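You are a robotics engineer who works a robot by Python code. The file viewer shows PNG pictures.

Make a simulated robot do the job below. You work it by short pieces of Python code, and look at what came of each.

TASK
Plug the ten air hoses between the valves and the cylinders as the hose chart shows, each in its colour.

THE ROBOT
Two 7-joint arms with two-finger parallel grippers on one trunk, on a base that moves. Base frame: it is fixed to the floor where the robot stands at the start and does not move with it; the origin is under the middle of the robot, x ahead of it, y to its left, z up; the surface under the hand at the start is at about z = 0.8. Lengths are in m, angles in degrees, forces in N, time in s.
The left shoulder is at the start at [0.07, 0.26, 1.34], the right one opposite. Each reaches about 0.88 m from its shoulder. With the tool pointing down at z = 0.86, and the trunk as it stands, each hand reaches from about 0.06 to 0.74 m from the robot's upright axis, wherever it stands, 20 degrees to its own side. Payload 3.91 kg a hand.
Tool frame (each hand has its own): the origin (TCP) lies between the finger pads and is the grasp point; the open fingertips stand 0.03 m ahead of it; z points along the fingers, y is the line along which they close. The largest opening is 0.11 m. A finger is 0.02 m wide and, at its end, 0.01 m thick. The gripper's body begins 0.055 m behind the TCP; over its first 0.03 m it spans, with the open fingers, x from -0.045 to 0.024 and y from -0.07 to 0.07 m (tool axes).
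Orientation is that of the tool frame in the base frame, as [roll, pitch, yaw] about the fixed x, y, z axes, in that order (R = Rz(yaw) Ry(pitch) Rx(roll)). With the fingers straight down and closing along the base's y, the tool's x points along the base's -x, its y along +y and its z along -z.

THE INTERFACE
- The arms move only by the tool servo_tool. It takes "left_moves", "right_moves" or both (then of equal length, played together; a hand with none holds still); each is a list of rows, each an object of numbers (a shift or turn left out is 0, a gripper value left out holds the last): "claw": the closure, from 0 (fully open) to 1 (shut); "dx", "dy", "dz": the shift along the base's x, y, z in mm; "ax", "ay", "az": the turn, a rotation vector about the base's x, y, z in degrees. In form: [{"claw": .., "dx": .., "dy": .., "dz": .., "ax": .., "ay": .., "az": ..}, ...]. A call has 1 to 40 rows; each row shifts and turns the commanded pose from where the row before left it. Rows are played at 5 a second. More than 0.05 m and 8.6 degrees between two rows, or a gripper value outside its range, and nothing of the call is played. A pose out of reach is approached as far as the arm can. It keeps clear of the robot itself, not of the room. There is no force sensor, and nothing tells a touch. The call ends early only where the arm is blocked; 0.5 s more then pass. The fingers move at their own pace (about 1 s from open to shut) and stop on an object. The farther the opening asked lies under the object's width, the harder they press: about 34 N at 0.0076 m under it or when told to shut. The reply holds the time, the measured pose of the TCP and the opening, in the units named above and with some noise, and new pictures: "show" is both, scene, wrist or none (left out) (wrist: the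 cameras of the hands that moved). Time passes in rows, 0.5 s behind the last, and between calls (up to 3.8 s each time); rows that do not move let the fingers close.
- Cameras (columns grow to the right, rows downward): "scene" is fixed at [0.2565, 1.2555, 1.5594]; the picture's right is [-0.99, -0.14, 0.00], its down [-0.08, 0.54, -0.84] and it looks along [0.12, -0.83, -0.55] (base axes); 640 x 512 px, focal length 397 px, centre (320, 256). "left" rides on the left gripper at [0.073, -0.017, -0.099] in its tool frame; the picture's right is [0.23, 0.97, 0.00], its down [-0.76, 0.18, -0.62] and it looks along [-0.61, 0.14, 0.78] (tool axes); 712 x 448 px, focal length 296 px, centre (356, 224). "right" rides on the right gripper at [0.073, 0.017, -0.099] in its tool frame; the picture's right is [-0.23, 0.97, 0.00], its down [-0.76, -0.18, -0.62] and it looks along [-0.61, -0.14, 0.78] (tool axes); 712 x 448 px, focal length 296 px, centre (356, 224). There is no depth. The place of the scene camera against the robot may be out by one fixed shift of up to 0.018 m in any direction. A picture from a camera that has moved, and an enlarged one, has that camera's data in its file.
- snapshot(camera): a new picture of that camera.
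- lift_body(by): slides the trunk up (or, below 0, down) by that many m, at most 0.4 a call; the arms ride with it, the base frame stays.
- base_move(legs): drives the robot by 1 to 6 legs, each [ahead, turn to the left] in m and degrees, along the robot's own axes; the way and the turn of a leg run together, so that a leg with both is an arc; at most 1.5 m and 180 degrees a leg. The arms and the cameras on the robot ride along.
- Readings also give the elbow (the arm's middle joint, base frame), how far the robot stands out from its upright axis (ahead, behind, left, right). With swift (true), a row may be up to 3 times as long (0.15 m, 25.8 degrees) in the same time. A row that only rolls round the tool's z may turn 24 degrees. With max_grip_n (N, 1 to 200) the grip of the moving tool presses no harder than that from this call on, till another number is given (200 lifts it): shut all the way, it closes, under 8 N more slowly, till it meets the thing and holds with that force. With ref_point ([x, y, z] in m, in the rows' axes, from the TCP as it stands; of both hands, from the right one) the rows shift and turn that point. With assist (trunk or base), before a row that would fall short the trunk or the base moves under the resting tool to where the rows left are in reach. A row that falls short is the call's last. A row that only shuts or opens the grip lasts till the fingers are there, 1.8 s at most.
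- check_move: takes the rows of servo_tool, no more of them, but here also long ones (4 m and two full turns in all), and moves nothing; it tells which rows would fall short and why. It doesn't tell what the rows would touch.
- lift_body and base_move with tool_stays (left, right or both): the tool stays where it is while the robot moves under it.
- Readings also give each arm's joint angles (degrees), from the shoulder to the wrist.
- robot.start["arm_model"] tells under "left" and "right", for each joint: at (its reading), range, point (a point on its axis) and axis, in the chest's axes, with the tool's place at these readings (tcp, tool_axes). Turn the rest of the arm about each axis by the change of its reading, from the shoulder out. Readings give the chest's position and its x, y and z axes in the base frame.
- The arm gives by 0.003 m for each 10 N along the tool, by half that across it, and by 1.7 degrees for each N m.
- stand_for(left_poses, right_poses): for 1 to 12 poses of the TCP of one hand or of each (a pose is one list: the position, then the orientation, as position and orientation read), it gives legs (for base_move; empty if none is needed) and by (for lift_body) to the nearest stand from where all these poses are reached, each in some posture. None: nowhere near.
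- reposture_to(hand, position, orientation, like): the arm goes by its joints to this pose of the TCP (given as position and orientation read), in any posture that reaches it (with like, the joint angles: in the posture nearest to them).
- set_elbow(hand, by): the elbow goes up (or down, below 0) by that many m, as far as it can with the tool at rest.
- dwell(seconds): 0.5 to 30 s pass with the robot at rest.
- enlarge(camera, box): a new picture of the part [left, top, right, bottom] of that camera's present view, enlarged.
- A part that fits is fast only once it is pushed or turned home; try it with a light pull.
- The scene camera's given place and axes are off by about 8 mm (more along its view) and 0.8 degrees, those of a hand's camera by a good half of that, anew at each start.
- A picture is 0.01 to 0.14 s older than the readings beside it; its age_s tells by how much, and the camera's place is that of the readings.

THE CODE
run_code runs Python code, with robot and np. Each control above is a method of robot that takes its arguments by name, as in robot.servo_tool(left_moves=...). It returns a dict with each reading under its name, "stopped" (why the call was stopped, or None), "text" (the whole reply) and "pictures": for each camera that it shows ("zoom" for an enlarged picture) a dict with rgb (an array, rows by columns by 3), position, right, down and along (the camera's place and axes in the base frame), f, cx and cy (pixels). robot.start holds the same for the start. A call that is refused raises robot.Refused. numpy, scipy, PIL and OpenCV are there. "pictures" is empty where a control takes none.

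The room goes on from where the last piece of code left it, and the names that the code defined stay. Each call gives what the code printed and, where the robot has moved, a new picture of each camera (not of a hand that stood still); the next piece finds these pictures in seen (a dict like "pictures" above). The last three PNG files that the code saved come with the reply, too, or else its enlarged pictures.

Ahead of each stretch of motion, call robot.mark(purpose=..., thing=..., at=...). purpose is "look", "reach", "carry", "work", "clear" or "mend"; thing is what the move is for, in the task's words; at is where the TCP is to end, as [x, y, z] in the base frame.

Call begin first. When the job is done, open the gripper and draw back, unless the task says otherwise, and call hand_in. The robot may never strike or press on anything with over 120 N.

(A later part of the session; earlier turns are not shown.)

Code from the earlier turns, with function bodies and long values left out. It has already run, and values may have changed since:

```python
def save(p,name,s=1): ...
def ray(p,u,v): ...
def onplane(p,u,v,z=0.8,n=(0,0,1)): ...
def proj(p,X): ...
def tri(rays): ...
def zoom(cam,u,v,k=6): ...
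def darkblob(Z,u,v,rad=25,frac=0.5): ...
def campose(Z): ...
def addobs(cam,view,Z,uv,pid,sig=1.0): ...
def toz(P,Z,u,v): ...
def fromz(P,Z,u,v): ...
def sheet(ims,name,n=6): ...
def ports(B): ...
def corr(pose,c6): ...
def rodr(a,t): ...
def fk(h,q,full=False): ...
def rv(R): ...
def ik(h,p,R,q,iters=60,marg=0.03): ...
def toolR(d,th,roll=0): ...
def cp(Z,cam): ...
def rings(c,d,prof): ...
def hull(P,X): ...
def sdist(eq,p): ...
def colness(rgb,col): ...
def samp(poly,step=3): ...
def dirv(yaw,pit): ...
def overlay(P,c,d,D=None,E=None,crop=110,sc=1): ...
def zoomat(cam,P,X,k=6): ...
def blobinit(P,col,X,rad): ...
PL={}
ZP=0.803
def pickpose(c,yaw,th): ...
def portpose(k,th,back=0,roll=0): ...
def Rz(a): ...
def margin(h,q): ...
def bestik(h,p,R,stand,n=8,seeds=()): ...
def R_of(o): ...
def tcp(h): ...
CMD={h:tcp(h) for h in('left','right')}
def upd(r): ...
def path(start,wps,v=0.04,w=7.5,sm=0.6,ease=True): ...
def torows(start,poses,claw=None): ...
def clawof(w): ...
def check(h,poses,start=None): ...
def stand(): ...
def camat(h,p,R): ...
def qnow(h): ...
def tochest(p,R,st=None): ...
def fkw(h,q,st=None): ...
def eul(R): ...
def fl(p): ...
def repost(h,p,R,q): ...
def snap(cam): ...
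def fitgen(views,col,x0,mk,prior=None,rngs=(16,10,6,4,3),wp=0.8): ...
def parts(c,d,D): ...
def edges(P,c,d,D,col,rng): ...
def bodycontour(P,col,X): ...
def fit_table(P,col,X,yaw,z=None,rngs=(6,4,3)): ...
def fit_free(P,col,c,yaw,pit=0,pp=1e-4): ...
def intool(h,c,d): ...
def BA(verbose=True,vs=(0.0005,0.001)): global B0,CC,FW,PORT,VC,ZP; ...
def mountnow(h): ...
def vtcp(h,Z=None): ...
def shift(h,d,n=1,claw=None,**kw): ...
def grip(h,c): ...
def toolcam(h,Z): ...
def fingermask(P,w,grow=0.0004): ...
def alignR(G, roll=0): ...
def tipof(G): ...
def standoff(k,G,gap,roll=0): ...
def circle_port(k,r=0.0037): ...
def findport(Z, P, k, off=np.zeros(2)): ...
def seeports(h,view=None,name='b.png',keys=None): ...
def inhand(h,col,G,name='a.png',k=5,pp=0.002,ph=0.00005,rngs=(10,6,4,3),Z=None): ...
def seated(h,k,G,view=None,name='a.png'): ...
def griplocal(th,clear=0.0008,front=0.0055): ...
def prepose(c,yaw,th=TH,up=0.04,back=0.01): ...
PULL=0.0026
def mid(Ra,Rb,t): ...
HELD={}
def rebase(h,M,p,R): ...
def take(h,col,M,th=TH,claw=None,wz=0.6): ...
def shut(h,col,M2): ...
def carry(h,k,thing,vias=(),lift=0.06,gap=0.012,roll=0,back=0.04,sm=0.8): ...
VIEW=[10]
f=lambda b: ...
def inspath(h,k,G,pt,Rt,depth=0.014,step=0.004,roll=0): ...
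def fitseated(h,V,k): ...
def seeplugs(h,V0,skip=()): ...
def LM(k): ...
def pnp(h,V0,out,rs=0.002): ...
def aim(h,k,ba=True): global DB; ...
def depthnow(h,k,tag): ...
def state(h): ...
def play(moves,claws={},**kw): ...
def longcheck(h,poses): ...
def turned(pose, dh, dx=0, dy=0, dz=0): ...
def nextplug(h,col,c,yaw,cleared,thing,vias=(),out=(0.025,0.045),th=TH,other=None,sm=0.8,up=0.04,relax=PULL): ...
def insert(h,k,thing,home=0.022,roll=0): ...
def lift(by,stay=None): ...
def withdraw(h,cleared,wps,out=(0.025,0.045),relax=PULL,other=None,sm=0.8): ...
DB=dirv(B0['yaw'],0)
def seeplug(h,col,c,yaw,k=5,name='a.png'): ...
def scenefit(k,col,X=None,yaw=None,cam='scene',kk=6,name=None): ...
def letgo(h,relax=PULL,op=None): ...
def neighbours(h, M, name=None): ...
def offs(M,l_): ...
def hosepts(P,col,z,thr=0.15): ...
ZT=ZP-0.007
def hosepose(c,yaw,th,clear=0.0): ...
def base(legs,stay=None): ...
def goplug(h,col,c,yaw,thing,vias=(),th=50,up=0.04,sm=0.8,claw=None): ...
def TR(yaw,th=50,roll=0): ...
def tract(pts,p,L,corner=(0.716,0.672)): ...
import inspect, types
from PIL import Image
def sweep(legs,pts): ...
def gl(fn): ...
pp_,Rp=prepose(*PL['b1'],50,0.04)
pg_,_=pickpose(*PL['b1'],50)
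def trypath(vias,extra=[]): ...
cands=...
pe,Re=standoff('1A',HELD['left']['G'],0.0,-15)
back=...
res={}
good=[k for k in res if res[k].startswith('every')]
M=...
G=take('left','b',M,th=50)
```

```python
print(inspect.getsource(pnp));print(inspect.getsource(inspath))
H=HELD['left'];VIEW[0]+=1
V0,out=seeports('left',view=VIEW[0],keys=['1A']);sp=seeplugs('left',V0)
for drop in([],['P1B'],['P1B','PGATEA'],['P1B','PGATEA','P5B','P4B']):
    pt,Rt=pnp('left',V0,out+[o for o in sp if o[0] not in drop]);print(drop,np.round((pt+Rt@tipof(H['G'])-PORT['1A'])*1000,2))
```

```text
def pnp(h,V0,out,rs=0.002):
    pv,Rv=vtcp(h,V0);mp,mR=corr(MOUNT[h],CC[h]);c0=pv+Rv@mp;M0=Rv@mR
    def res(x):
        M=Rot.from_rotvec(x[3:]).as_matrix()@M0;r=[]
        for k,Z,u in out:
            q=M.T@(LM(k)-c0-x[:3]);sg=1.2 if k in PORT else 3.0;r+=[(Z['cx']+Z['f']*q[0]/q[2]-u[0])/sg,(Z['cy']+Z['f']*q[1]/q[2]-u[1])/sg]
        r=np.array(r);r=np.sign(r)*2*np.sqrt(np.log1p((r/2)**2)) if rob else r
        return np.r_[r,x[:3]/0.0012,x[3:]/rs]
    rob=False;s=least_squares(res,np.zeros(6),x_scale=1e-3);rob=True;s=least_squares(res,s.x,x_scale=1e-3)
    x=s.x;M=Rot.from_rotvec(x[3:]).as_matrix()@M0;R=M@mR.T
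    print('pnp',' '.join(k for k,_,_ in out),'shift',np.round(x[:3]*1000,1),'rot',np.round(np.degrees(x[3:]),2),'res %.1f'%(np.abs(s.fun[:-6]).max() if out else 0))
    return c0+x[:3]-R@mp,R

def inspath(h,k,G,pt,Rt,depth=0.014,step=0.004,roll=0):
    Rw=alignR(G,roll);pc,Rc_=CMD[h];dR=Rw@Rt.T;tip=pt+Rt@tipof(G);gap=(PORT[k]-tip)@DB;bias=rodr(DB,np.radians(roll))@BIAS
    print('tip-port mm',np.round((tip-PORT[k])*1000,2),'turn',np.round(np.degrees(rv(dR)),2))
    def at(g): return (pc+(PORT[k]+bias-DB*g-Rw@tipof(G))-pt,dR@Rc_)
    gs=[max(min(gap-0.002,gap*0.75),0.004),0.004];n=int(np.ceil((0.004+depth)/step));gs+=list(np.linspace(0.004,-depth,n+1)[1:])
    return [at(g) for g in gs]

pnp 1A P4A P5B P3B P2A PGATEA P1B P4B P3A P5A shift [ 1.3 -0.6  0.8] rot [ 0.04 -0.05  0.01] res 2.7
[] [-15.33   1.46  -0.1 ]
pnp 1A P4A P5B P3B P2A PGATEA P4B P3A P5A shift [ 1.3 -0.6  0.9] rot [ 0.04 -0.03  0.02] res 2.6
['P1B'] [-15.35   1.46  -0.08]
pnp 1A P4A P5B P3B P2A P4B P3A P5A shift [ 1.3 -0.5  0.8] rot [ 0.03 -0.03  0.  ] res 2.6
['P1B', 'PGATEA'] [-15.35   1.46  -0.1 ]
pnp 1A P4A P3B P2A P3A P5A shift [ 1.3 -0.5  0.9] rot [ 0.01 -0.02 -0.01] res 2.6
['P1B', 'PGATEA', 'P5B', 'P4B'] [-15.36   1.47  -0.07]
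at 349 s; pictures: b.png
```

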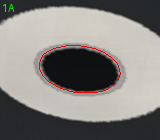

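```python
print(insert('left','1A','blue plug into 1A',roll=-15))
```

```text
tip-port mm [-15.33   1.46  -0.1 ] turn [-0.23 -0.19 -0.31]
t=350.7 left p=[0.613  0.3452 0.944 ] err=[-3.4  1.   0.6] open=0.0125 q=[51, 22, -92, 87, 1, -53, -79] elbow=[0.34 0.65 1.17]
pnp P4A P5B P2A P3A P5A shift [1.  0.3 0.6] rot [-0.03 -0.03  0.05] res 0.9
in hand [-2.22 -0.03 29.99] pitch 49.94 yaw -0.31 med 0.27 [76, 53] moved [0.01 0.02 0.  ]
== in depth 7.05 side 0.42 up 0.88
t=351.7 left p=[0.6219 0.3444 0.9452] err=[-8.5  0.5  1.8] open=0.0125 q=[51, 22, -91, 85, -1, -52, -78] elbow=[0.35 0.64 1.17]
pnp P4A P5B P2A P3A shift [ 0.4 -0.5  0.7] rot [-0.   -0.02 -0.  ] res 0.7
in hand [-2.27 -0.02 29.96] pitch 49.96 yaw 0.04 med 0.24 [76, 0] moved [-0.04  0.02 -0.04]
== home depth 14.18 side -0.38 up -0.14
t=352.7 left p=[0.6217 0.3442 0.9448] err=[1.7 0.1 1.4] open=0.0124 q=[51, 22, -92, 86, 1, -52, -79] elbow=[0.35 0.64 1.17]
pnp P4A P2A P3A shift [-1.3  0.1 -0.2] rot [ 0.    0.03 -0.03] res 0.5
in hand [-2.26 -0.02 29.97] pitch 49.96 yaw 0.03 med 0.24 [77, 0] moved [-0.03  0.02 -0.03]
== pull depth 14.40 side -0.40 up 0.07
True
at 353 s; pictures: scene, left, a.png
```

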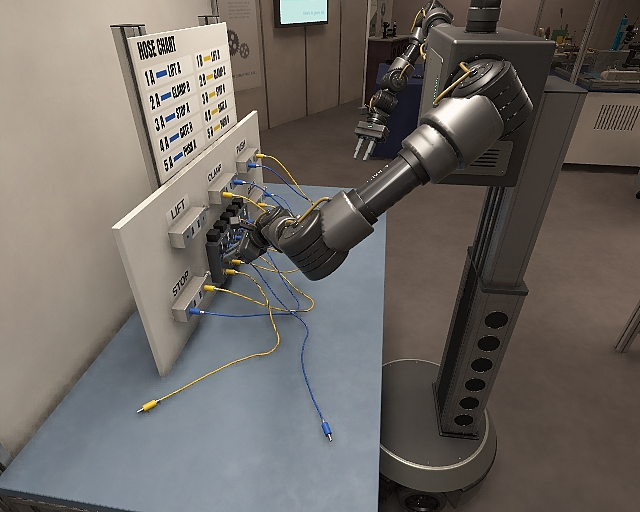

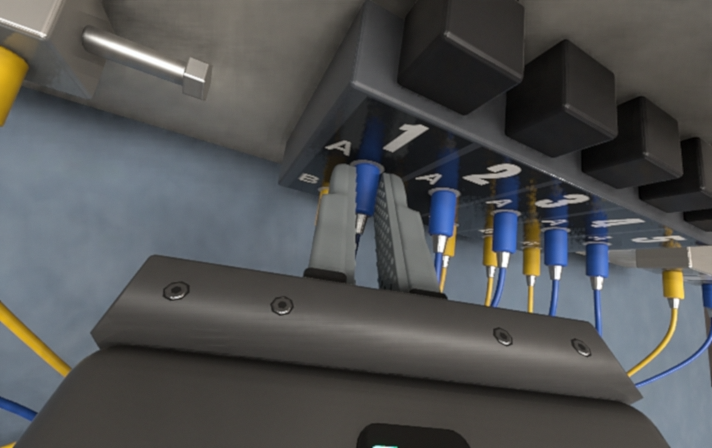

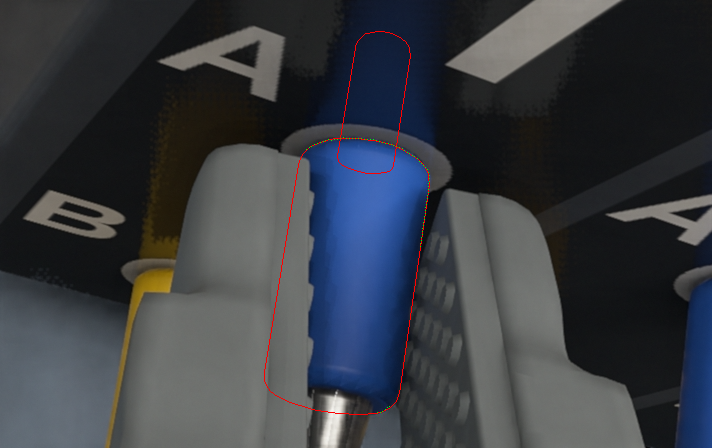

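```python
Vs=cp(snap('scene'),'scene')
PL['b2']=(onplane(Vs,326.5,429,ZP),np.radians(110))
scenefit('yl1','y',name='a.png');scenefit('b2','b');scenefit('b2','b',name='b.png')
cor=np.array([0.699,0.674]);st=stand()
def boardgap(p,R,hw=0.062):
    g=9
    for a in np.linspace(-0.045,0.024,5):
        for z in np.linspace(-0.055,-0.11,8):
            q=p+R@np.array([a,hw,z]);g=min(g,np.hypot(max(cor[0]-q[0],0),max(q[1]-cor[1],0)))
    return round(g*1000,1)
for yw in(46,40,34,30):
    p,R=pickpose(PL['yl1'][0],np.radians(yw),50);b=bestik('left',p,R,st,6)
    print(yw,boardgap(p,R),boardgap(p,R,0.07),None if b is None else (round(b[0]),np.degrees(b[1]).round()),longcheck('left',[(np.array([0.55,0.40,1.0]),TR(0,50,-10)),(np.array([0.56,0.66,0.97]),TR(20)),(p,R)])[:150])
print(st)
```

```text
yl1 [0.6938 0.7581 0.8051] 46.2 0.38
b2 [0.3078 0.7641 0.8051] 116.8 0.31
b2 [0.3078 0.764  0.8051] 116.8 0.29
46 1.6 0.0 (15, array([ 44.,  15., -61.,  17.,   7., -34., -91.])) every row is in reach
40 5.9 0.0 (25, array([ 49.,  22., -92.,  27.,  -7., -34., -59.])) every row is in reach
34 12.2 6.5 (31, array([ 49.,  26., -95.,  33.,  -5., -31., -61.])) every row is in reach
30 17.5 12.4 (33, array([ 45.,  28., -82.,  35.,   1., -29., -78.])) every row is in reach
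(-0.0002, 0.2657, 0.5, 1.3986)
at 353 s; pictures: scene, a.png, b.png
```

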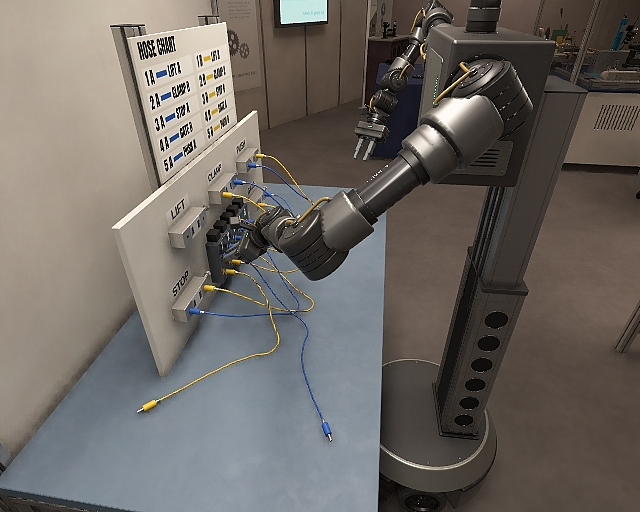

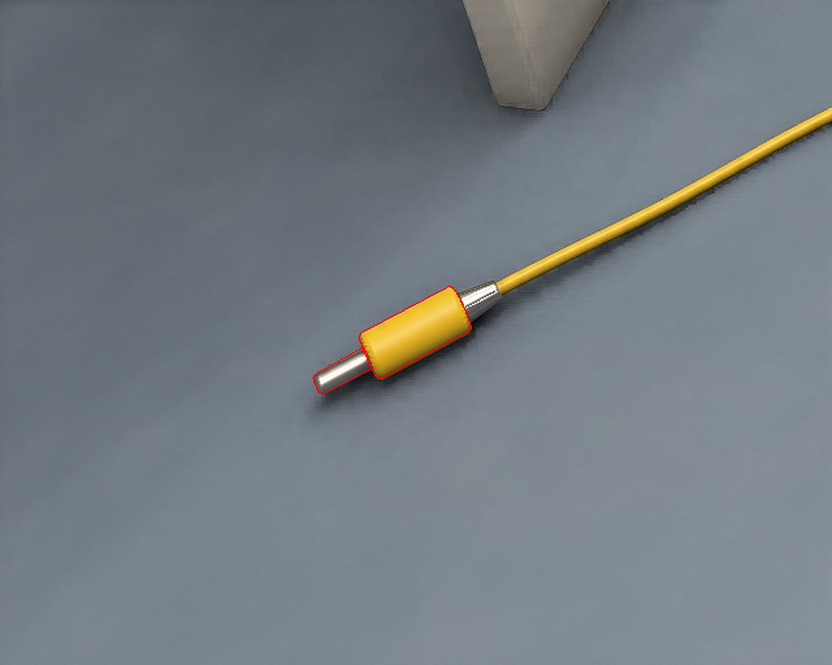

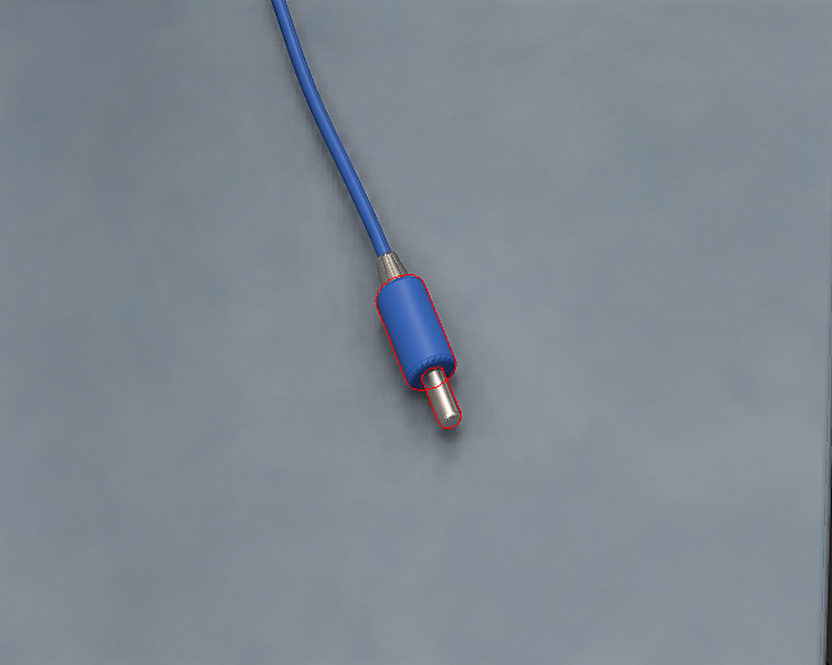

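```python
h='left';YH=np.radians(31)
pp_,Rp=prepose(PL['yl1'][0],YH,50,0.04);p0,R0_=CMD[h];p0=p0+DB*PULL
upv=R0_[:,0]-DB*(R0_[:,0]@DB);upv/=np.linalg.norm(upv);po=p0-DB*0.025+upv*0.035
ps=path((p0,R0_),[(po,R0_,0.02),(np.array([0.56,0.45,1.01]),TR(0,50,-8)),(np.array([0.56,0.62,0.99]),TR(8,50,0)),(np.array([0.61,0.735,0.92]),TR(22)),(pp_,Rp,0.03)],sm=0.8)
ck=check(h,ps+[pickpose(PL['yl1'][0],YH,50)]);print(len(ps),ck,'least gap to the board',min(boardgap(*q) for q in ps))
M=None
if ck.startswith('every') and min(boardgap(*q) for q in ps)>12:
    robot.mark(purpose='clear',thing='blue plug in 1A',at=fl(po));letgo(h)
    robot.mark(purpose='reach',thing='other end of the yellow hose, for LIFT B',at=fl(pickpose(PL['yl1'][0],YH,50)[0]))
    if play({h:ps}): M=seeplug(h,'y',*PL['yl1'])
```

```text
18 every row is in reach least gap to the board 23.6
t=357.4 left p=[0.6643 0.7417 0.8664] err=[-2.   0.2  0.1] open=0.0301 q=[48, 36, -86, 54, -4, -41, -71] elbow=[0.31 0.73 1.19]
plug [0.6932 0.7599 0.805 ] free-plane z 0.4 yaw 46.1 med 0.01 [172, 74] vtcp-reading [-1.4  1.  -0.3]
at 357 s; pictures: scene, left, a.png
```

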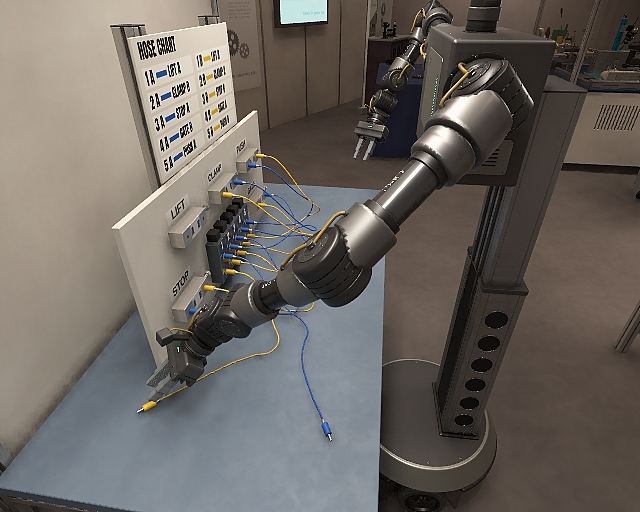

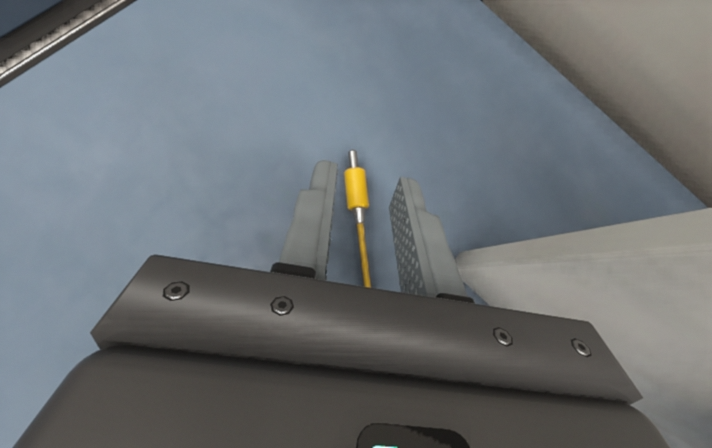

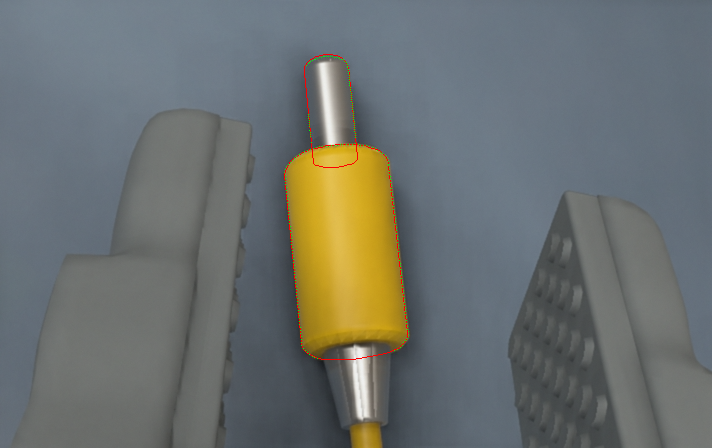

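```python
V=cp(snap('left'),'left');Z=zoomat('left',V,np.array([0.70,0.674,ZT+0.02]),3);save(Z,'a.png',1.4);P=cp(Z,'left')
Vs=cp(snap('scene'),'scene');pv,Rv=vtcp('left')
Zs=zoomat('scene',Vs,pv+Rv@np.array([-0.01,-0.02,-0.06]),7);Ps=cp(Zs,'scene')
from PIL import ImageDraw
im=Image.fromarray(Zs['rgb']).resize((1280,1024),Image.LANCZOS);dr=ImageDraw.Draw(im);sc=1280/Zs['rgb'].shape[1]
for hw,colr in((0.054,'red'),(0.062,'lime')):
    q=[proj(Ps,pv+Rv@np.array([a,-hw,z]))*sc for a,z in((0.024,-0.055),(0.024,-0.085),(-0.045,-0.085),(-0.045,-0.055),(0.024,-0.055))]
    dr.line([tuple(x) for x in q],fill=colr)
im.save('b.png')
for yw in(46,43,40,37,34):
    p,R=pickpose(M['c'],np.radians(yw),50);print(yw,boardgap(p,R,0.054),boardgap(p,R,0.062))
```

```text
46 10.1 2.8
43 12.8 4.8
40 15.7 7.8
37 18.2 10.2
34 21.2 13.6
at 357 s; pictures: a.png, b.png
```

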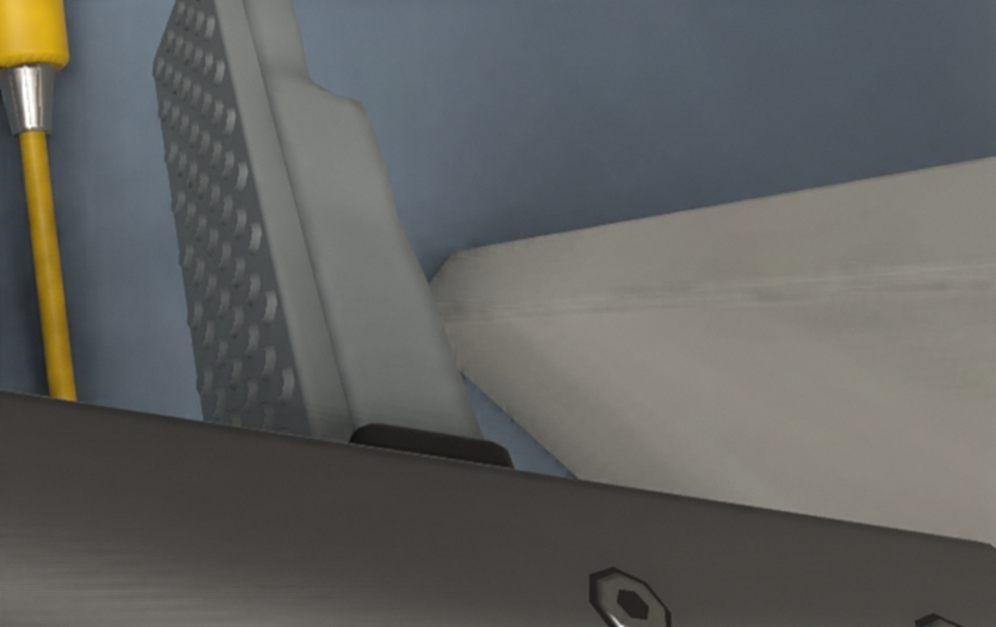

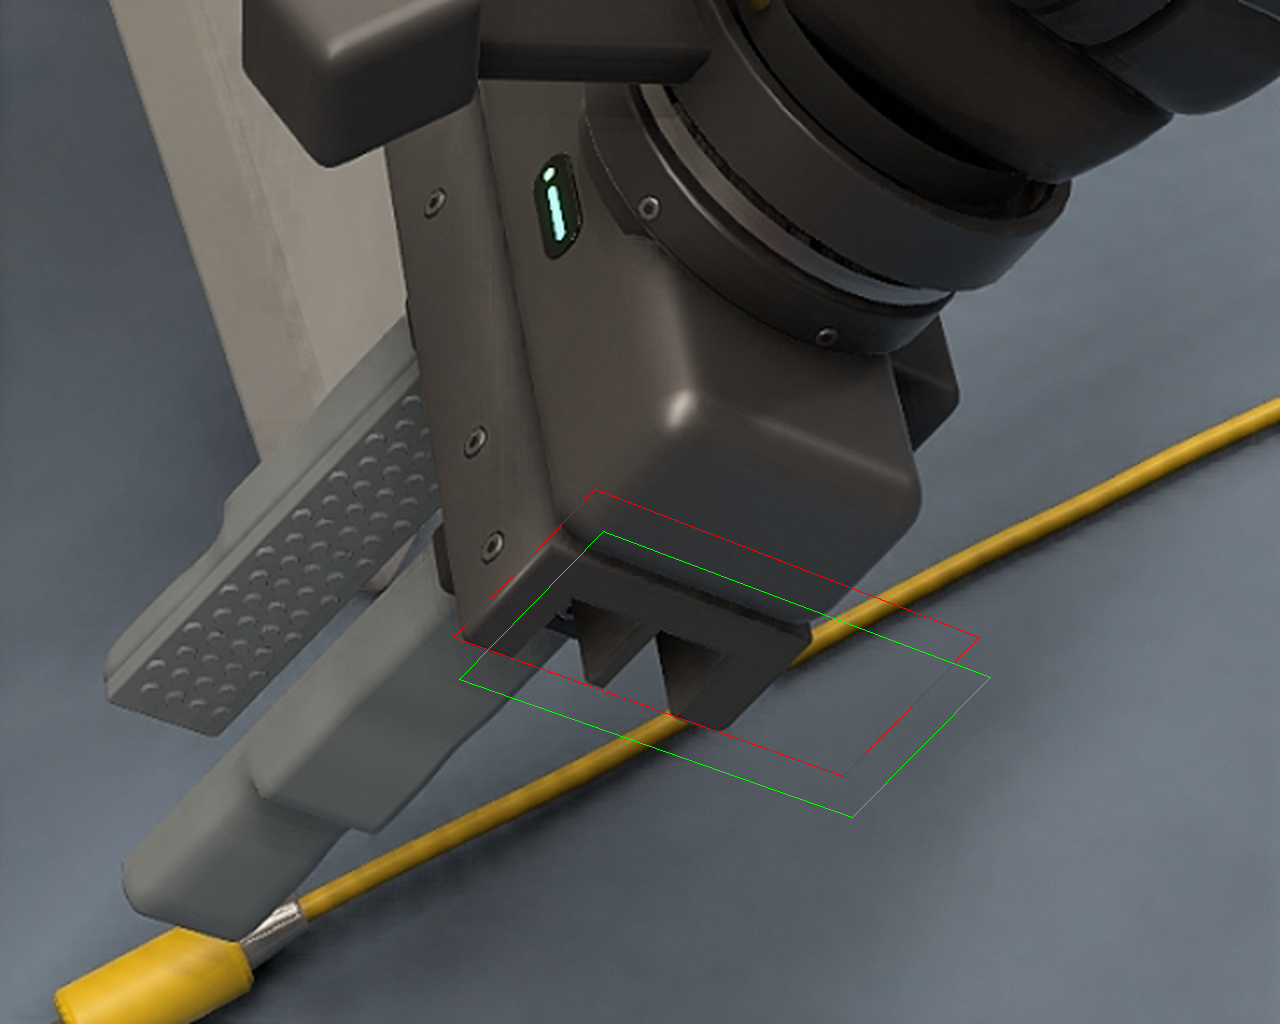

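```python
def take2(h,col,M,yawh,th=50,claw=None):
    c=M['c'];pg,Rg=rebase(h,M,*pickpose(c,yawh,th));hgt=CMD[h][0][2]-pg[2]
    ps=path(CMD[h],[(pg+[0,0,min(0.018,hgt*0.5)],Rg,0.015),(pg,Rg,0.010)],sm=0.5)
    ck=check(h,ps);print(ck[:200])
    if not ck.startswith('every') or not play({h:ps},{h:claw}): return None
    M2=seeplug(h,col,c,M['yaw'],4.5,name='c.png');g,dl=griplocal(th);e=M2['G'][0]-g;ul=np.array([dl[2],0,-dl[0]])
    print('grip error along %.1f side %.1f up %.1f yaw %.1f'%(e@dl*1000,e[1]*1000,e@ul*1000,np.degrees(M2['G'][1][1])))
    if abs(e@dl)>0.002 or abs(e[1])>0.004 or e@ul<-0.002 or e@ul>0.0025 or M2['m']>0.6: print('NOT CLOSING');return None
    d_=M2['G'][1]*[1,0,1];M2['G']=(M2['G'][0],d_/np.linalg.norm(d_))
    G=shut(h,col,M2)
    if G is not None: inhand(h,col,M2['G'],name='a.png')
    return G
G=take2('left','y',M,np.radians(41))
```

```text
every row is in reach
t=359.1 left p=[0.6776 0.7459 0.8272] err=[-2.4  1.6  0.7] open=0.0301 q=[47, 22, -83, 26, -4, -35, -68] elbow=[0.33 0.64 1.16]
plug [0.692  0.759  0.8048] free-plane z 0.1 yaw 46.0 med 0.08 [195, 90] vtcp-reading [-2.2 -1.7 -0.5]
grip error along 0.1 side -0.4 up -0.6 yaw -5.1
None t=359.9 left p=[0.6777 0.7458 0.827 ] err=[-2.3  1.5  0.5] open=0.0125 q=[47, 22, -83, 26, -4, -34, -68] elbow=[0.33 0.64 1.16]
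in hand [-2.76 -0.02 30.71] pitch 50.14 yaw -0.39 med 0.29 [80, 90] moved [-0.32  0.36 -0.38]
in hand [-2.76 -0.02 30.71] pitch 50.14 yaw -0.40 med 0.26 [81, 92] moved [-0.31  0.36 -0.38]
at 360 s; pictures: scene, left, c.png, a.png
```

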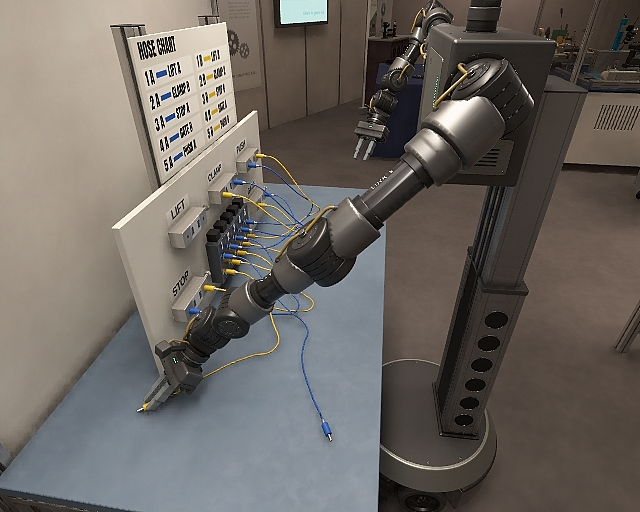

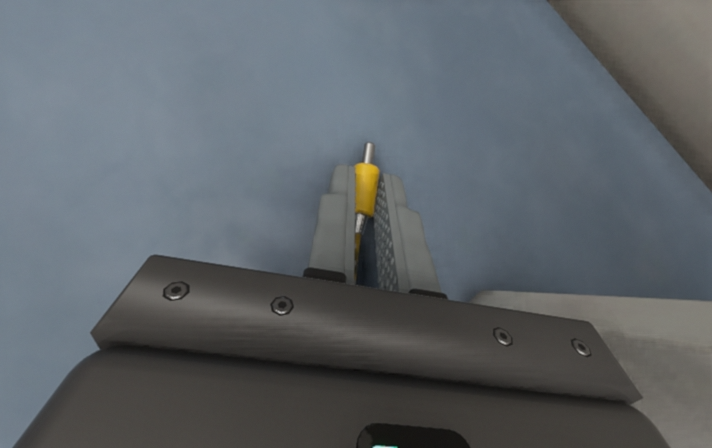

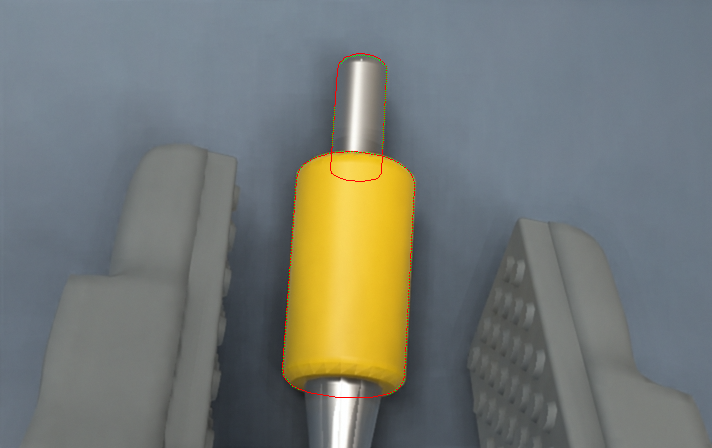

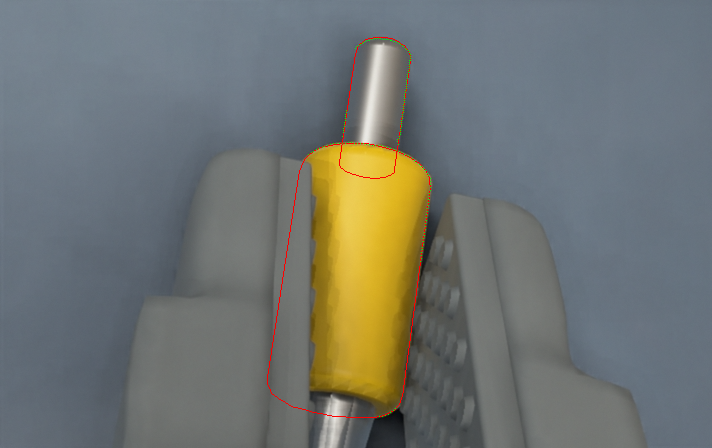

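```python
p,R=CMD['left']
if carry('left','LIFTB','yellow plug to LIFT B',[(p+[-0.012,0.004,0.035],0.05),((0.595,0.735,0.94),TR(24)),((0.54,0.60,1.06),TR(6,50,-8))],lift=0,roll=-15,back=0.04):
    aim('left','LIFTB')
```

```text
18 every row is in reach
t=363.9 left p=[0.5946 0.4301 1.1101] err=[-0.1  0.4  1.1] open=0.0125 q=[66, 38, -80, 114, -47, -58, -42] elbow=[0.36 0.74 1.28]
in hand [-2.73 -0.05 30.74] pitch 50.03 yaw -0.32 med 0.25 [81, 65] moved [-0.29  0.33 -0.35]
pnp LIFTA LIFTB P4A PCLAMPA PSTOPA P4B PCLAMPB PPUSHA P3A PSTOPB P5A shift [-0.5  0.3  0. ] rot [-0.05  0.01  0.04] res 0.4
tip-port mm [-14.48   0.96   0.52] axis err deg [-0.   -0.19  0.04] target seen True
at 364 s; pictures: scene, left, a.png, b.png
```

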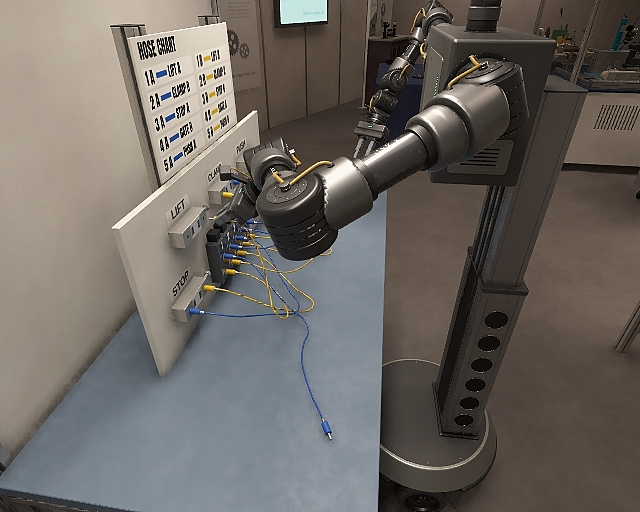

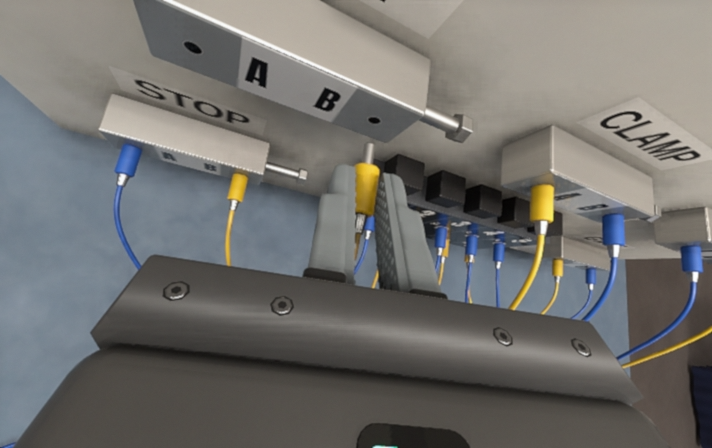

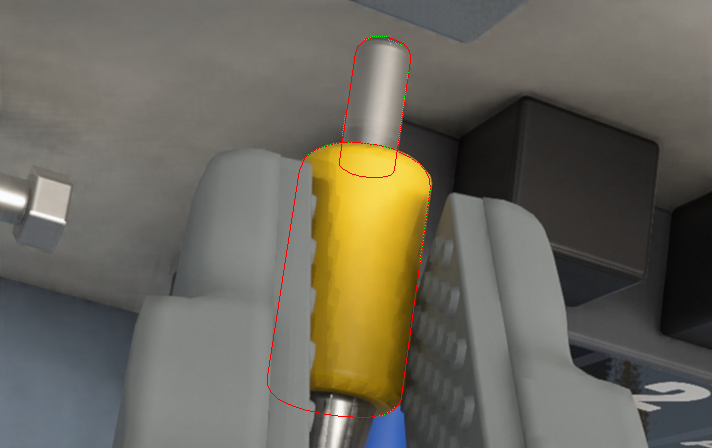

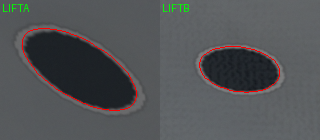

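```python
print(insert('left','LIFTB','yellow plug into LIFT B',roll=-15))
```

```text
tip-port mm [-14.48   0.96   0.52] turn [-0.27 -0.18  0.04]
t=365.3 left p=[0.6151 0.4283 1.1105] err=[-2.  -0.4  2.2] open=0.0125 q=[67, 37, -80, 110, -44, -56, -45] elbow=[0.36 0.73 1.28]
pnp LIFTA P4A PCLAMPA PSTOPA PCLAMPB P1A P3A PSTOPB shift [-0.7  0.2  0.4] rot [-0.    0.06  0.06] res 0.3
in hand [-2.73 -0.04 30.73] pitch 50.04 yaw -0.31 med 0.26 [81, 41] moved [ 0.01  0.01 -0.01]
== in depth 6.39 side 0.10 up 0.63
t=366.6 left p=[0.622  0.4287 1.11  ] err=[-9.1  0.3  1.7] open=0.0125 q=[67, 37, -80, 108, -43, -54, -47] elbow=[0.36 0.73 1.28]
pnp LIFTA PCLAMPA PSTOPA P1A P3A PSTOPB shift [-0.1 -0.5  1. ] rot [ 0.03  0.05 -0.01] res 0.4
in hand [-2.76 -0.05 30.72] pitch 50.04 yaw -0.03 med 0.23 [81, 7] moved [-0.02  0.   -0.02]
== home depth 14.03 side 0.05 up 0.54
t=367.3 left p=[0.6217 0.4284 1.1096] err=[ 1.  -0.2  1.3] open=0.0125 q=[68, 37, -81, 109, -42, -55, -46] elbow=[0.36 0.73 1.28]
pnp LIFTA PCLAMPA PSTOPA P1A P3A PSTOPB shift [-0.1 -0.   0.2] rot [0.05 0.02 0.01] res 0.4
in hand [-2.73 -0.05 30.75] pitch 50.05 yaw 0.01 med 0.24 [81, 14] moved [0.   0.   0.01]
== pull depth 13.97 side 0.10 up 0.64
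True
at 367 s; pictures: scene, left, a.png
```

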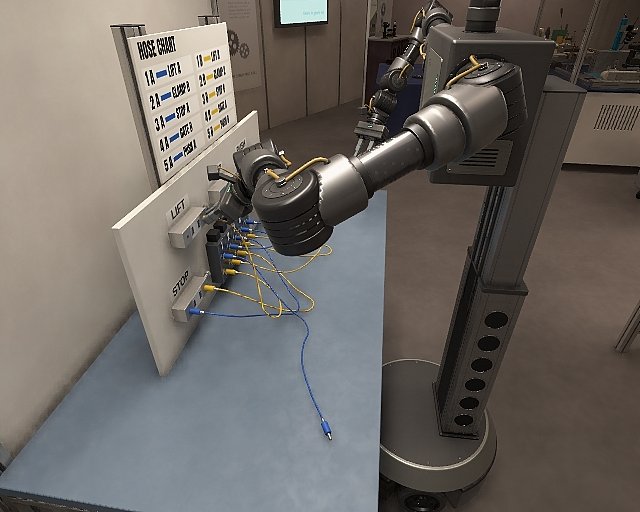

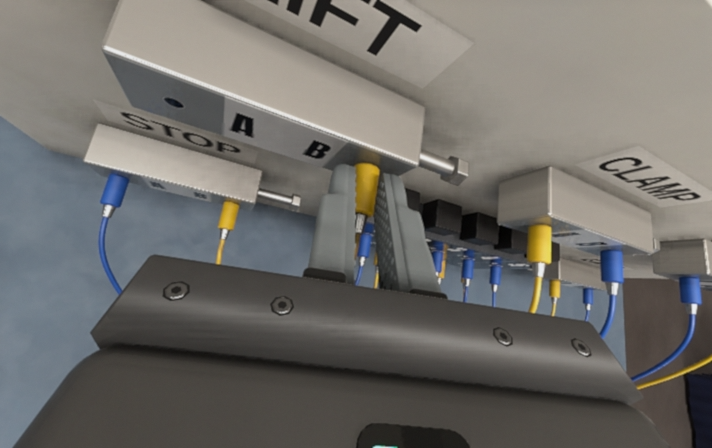

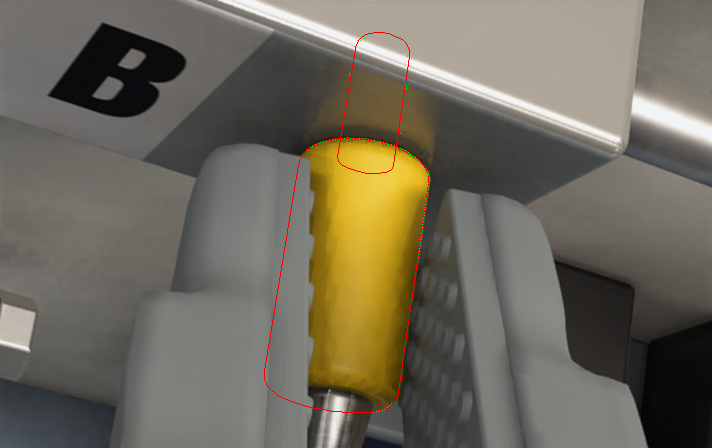

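```python
scenefit('b2','b',name='b.png');st=stand();print(st)
for th_ in(50,40,35,30,25):
    for yw in(117,111):
        p,R=pickpose(PL['b2'][0],np.radians(yw),th_);pe,Re=standoff('LIFTA',griplocal(th_),0.0,-10)
        o=[]
        for cz in(1.40,1.425):
            b=bestik('left',p,R,(st[0],st[1],st[2],cz),12);o.append(None if b is None else (round(float(b[0])),np.degrees(b[1]).round().astype(int).tolist()))
        seq=[(np.array([0.59,0.44,1.15]),CMD['left'][1]),(np.array([0.50,0.62,1.08]),TR(10,45,0)),(np.array([0.39,0.76,0.95]),TR(55,th_)),(p+[0,0,0.04],R),(p,R),(p+[0,0,0.04],R),(np.array([0.42,0.74,0.98]),TR(55,th_)),(np.array([0.52,0.60,1.10]),TR(10,th_,-5)),(pe,Re)]
        print(th_,yw,o,longcheck('left',seq)[:210])
```

```text
b2 [0.3086 0.7619 0.805 ] 117.1 0.4
(0.0025, 0.2657, 0.5, 1.3992)
50 117 [(6, [61, 23, -138, 71, -78, -13, 92]), (8, [6, 31, -38, 77, 7, -107, -43])] left hand would fall short: row 3, 4, 7, 8, 9 (row 3: joint 3, 5 at its end (1 is at the shoulder); short by 0.096 m and 20.0 degrees; another posture of the arm reaches the last pose; with assist the robot loo
50 111 [(6, [61, 22, -140, 75, -78, -18, 93]), (9, [10, 34, -55, 78, 35, -106, -62])] left hand would fall short: row 3, 4, 5, 6, 7, 8, 9 (row 3: joint 3, 5 at its end (1 is at the shoulder); short by 0.096 m and 20.0 degrees; another posture of the arm reaches the last pose; with assist the rob
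40 117 [(12, [63, 32, -133, 81, -72, -20, 90]), (13, [-1, 29, -19, 84, -10, -102, -38])] every row is in reach
40 111 [(12, [63, 32, -134, 84, -72, -24, 88]), (15, [-2, 32, -26, 87, 1, -100, -47])] every row is in reach
35 117 [(12, [61, 38, -125, 84, -72, -25, 85]), (17, [61, 35, -130, 79, -66, -22, 84])] every row is in reach
35 111 [(14, [-5, 33, -23, 94, 15, -101, -62]), (18, [-5, 30, -17, 89, -6, -97, -47])] every row is in reach
30 117 [(14, [-7, 25, -3, 94, -10, -101, -51]), (20, [60, 40, -127, 83, -63, -25, 80])] every row is in reach
30 111 [(17, [-8, 29, -14, 96, 14, -98, -68]), (21, [-7, 28, -15, 91, 14, -94, -68])] every row is in reach
25 117 [(21, [62, 47, -121, 90, -63, -27, 77]), (23, [57, 46, -117, 85, -61, -28, 72])] every row is in reach
25 111 [(21, [61, 48, -120, 92, -63, -31, 72]), (23, [-6, 22, 8, 89, -48, -92, -28])] every row is in reach
at 367 s; pictures: scene, b.png
```

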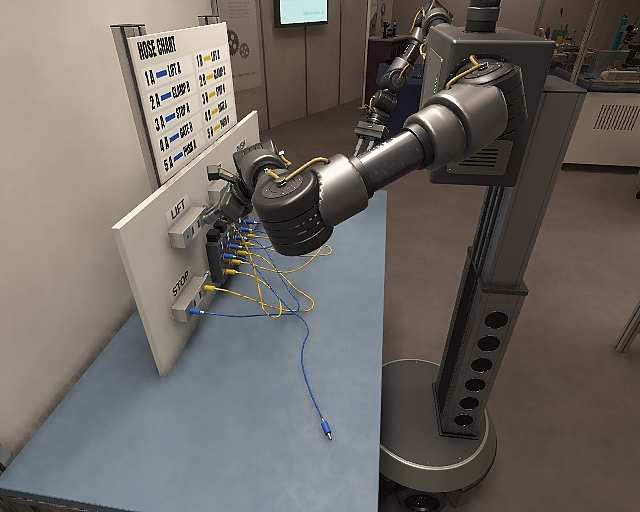

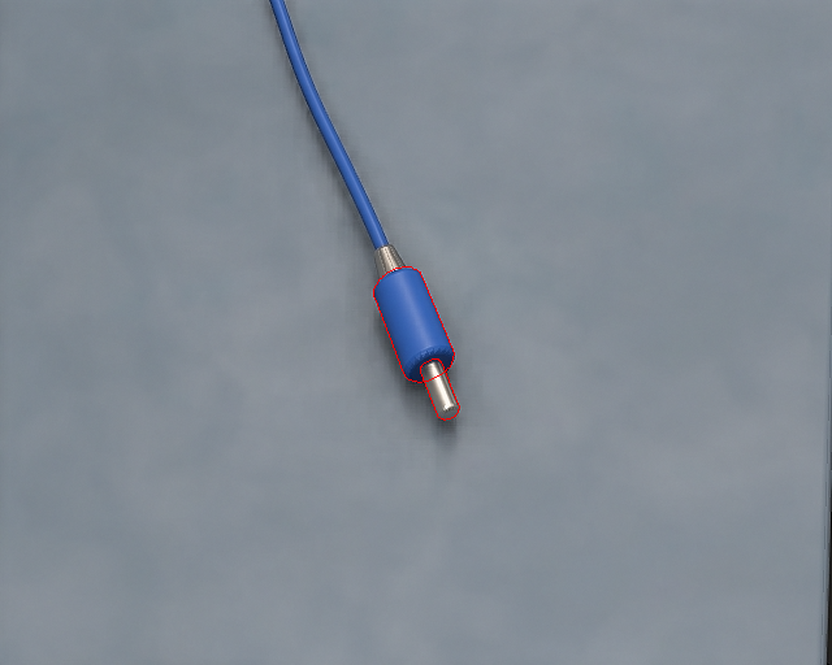

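```python
h='left';YH=np.radians(113);T2=40
pp_,Rp=prepose(PL['b2'][0],YH,T2,0.04);p0,R0_=CMD[h];p0=p0+DB*PULL
upv=R0_[:,0]-DB*(R0_[:,0]@DB);upv/=np.linalg.norm(upv);po=p0-DB*0.025+upv*0.035
M=None
for v1,v2 in(((0.51,0.60,1.11),TR(60,38)),((0.51,0.62,1.10),TR(55,36)),((0.52,0.62,1.09),TR(50,34))):
    ps=path((p0,R0_),[(po,R0_,0.02),(np.array(v1),TR(12,43,0)),(np.array([0.40,0.745,0.96]),v2),(pp_,Rp,0.03)],sm=0.8)
    ck=check(h,ps+[pickpose(PL['b2'][0],YH,T2)]);print(len(ps),ck[:200])
    if ck.startswith('every'): break
if ck.startswith('every'):
    robot.mark(purpose='clear',thing='yellow plug in LIFT B',at=fl(po));letgo(h)
    robot.mark(purpose='reach',thing='other end of the blue hose, for LIFT A',at=fl(pickpose(PL['b2'][0],YH,T2)[0]))
    if play({h:ps}):
        scenefit('b2','b');M=seeplug(h,'b',*PL['b2'])
```

```text
23 every row is in reach
t=372.8 left p=[0.3184 0.7345 0.8692] err=[-1.8 -0.2  0.4] open=0.0297 q=[67, 35, -130, 91, -80, -23, 93] elbow=[0.36 0.72 1.25]
b2 [0.3086 0.7619 0.805 ] 117.1 0.39
plug [0.3075 0.7633 0.805 ] free-plane z 0.5 yaw 117.1 med 0.09 [174, 103] vtcp-reading [-1.   0.3 -0.4]
at 373 s; pictures: scene, left, a.png
```

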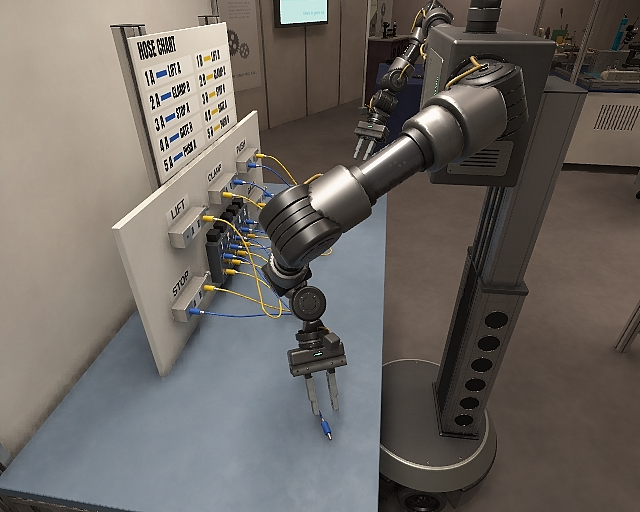

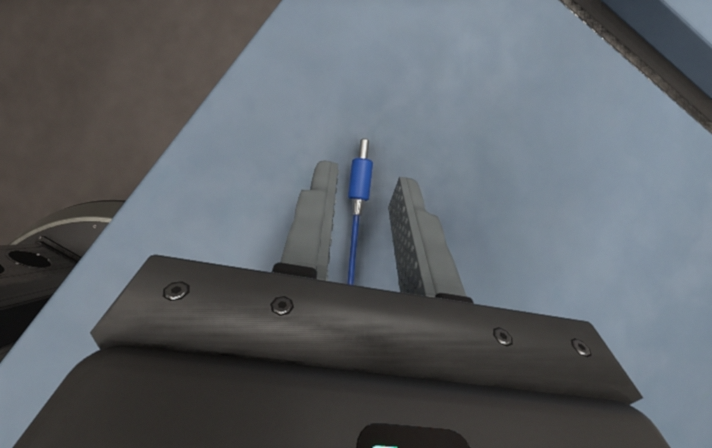

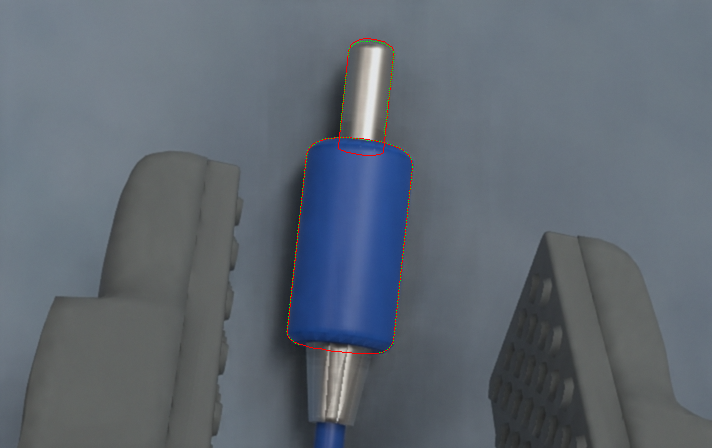

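```python
G=take2('left','b',M,np.radians(114),th=40)
if G is not None:
    ok=carry('left','LIFTA','blue plug to LIFT A',[((0.40,0.745,0.97),TR(60,38)),((0.51,0.62,1.09),TR(12,40,-3))],lift=0.04,roll=-8,back=0.04)
    if ok: aim('left','LIFTA')
```

```text
every row is in reach
t=374.2 left p=[0.3158 0.7446 0.8298] err=[-2.4 -0.7  1. ] open=0.0297 q=[62, 33, -130, 82, -75, -24, 88] elbow=[0.35 0.71 1.23]
plug [0.3082 0.7625 0.8053] free-plane z 1.0 yaw 117.0 med 0.17 [198, 118] vtcp-reading [-0.2 -0.1 -0.3]
grip error along -0.2 side 0.3 up -0.5 yaw -3.3
None t=375.0 left p=[0.3161 0.7445 0.8296] err=[-2.1 -0.8  0.8] open=0.0121 q=[62, 33, -130, 82, -74, -24, 88] elbow=[0.35 0.72 1.23]
in hand [-0.51 -0.04 31.28] pitch 40.29 yaw -0.26 med 0.24 [87, 129] moved [ 0.27 -0.36  0.22]
in hand [-0.51 -0.04 31.28] pitch 40.29 yaw -0.26 med 0.22 [88, 130] moved [ 0.27 -0.36  0.22]
23 every row is in reach
t=379.9 left p=[0.5966 0.5179 1.1127] err=[-1.8  0.7  0.8] open=0.0121 q=[92, 43, -110, 112, -45, -38, -32] elbow=[0.36 0.77 1.4 ]
in hand [-0.62 -0.15 31.18] pitch 40.24 yaw -0.52 med 0.14 [85, 124] moved [ 0.15 -0.47  0.12]
pnp LIFTA PGATEB PCLAMPA PLIFTB P5A P1B P2B P1A P3A P4A PGATEA PSTOPA shift [-0.  -0.7  0.1] rot [-0.01  0.02  0.09] res 3.2
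tip-port mm [-15.34   1.29   0.76] axis err deg [-0.01 -0.39 -0.38] target seen True
at 380 s; pictures: scene, left, c.png, a.png, b.png
```

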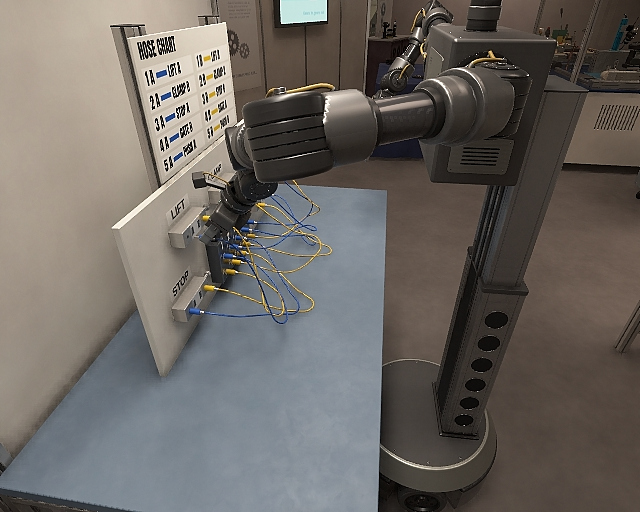

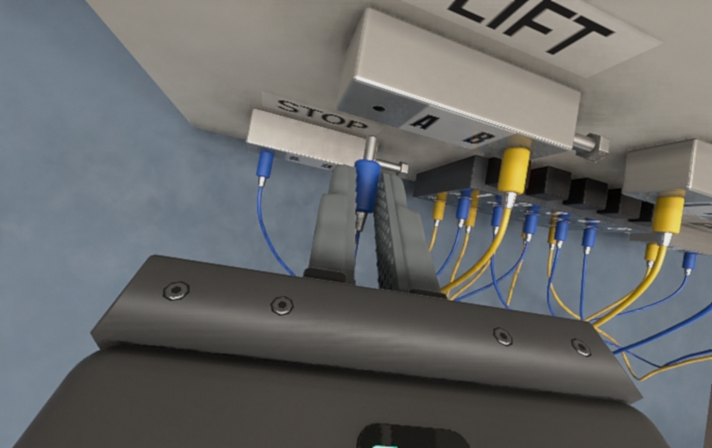

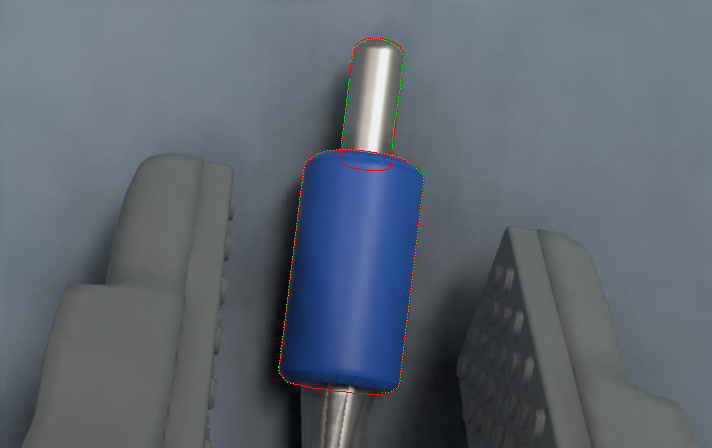

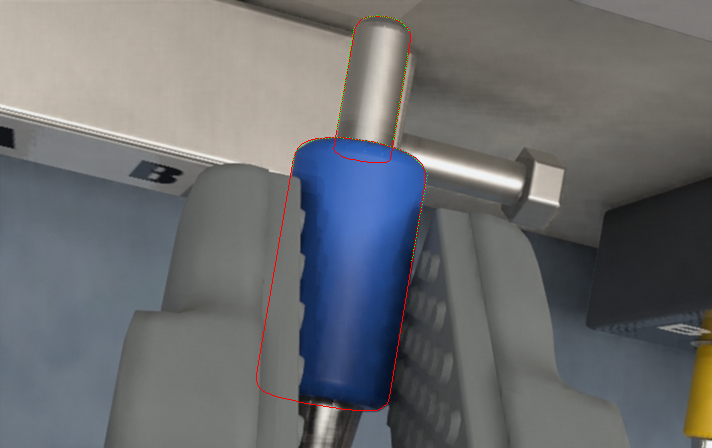

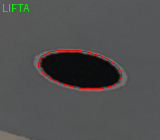

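```python
print(insert('left','LIFTA','blue plug into LIFT A',roll=-8))
```

```text
tip-port mm [-15.34   1.29   0.76] turn [-0.43 -0.38 -0.38]
t=381.7 left p=[0.6183 0.5161 1.1127] err=[-3.3 -0.1  1.9] open=0.0121 q=[91, 42, -110, 107, -42, -35, -36] elbow=[0.36 0.76 1.4 ]
pnp PCLAMPA P2A PLIFTB P5A P1B P2B P1A P3A P4A PGATEA PSTOPA shift [ 0.6 -1.4  0.8] rot [-0.1  -0.05 -0.01] res 3.0
in hand [-0.59 -0.17 31.19] pitch 40.18 yaw -0.32 med 0.27 [90, 85] moved [ 0.03 -0.02  0.01]
== in depth 6.60 side 0.06 up 0.70
t=382.9 left p=[0.6268 0.5161 1.1134] err=[-8.8  0.2  2.6] open=0.0122 q=[92, 41, -111, 105, -42, -33, -36] elbow=[0.37 0.76 1.4 ]
pnp PCLAMPA P2A PLIFTB P5B P1B P2B P1A P3A P4A PSTOPA shift [ 0.2 -0.3  0.3] rot [-0.04 -0.03  0.02] res 0.5
in hand [-0.67 -0.17 31.14] pitch 40.23 yaw -0.03 med 0.26 [88, 0] moved [-0.05 -0.02 -0.04]
== home depth 14.27 side -0.24 up 0.45
t=383.7 left p=[0.6265 0.5159 1.1129] err=[ 1.3 -0.3  2.1] open=0.0121 q=[92, 42, -110, 106, -42, -35, -36] elbow=[0.37 0.76 1.4 ]
pnp PCLAMPA PLIFTB P5A P5B P1B P4B P2B P1A P3A P4A PSTOPA shift [-0.3  0.3  0.3] rot [-0.02  0.06 -0.  ] res 0.4
in hand [-0.63 -0.18 31.16] pitch 40.24 yaw -0.02 med 0.25 [89, 0] moved [-0.01 -0.02 -0.01]
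== pull depth 14.23 side -0.26 up 0.52
True
at 384 s; pictures: scene, left, a.png
```

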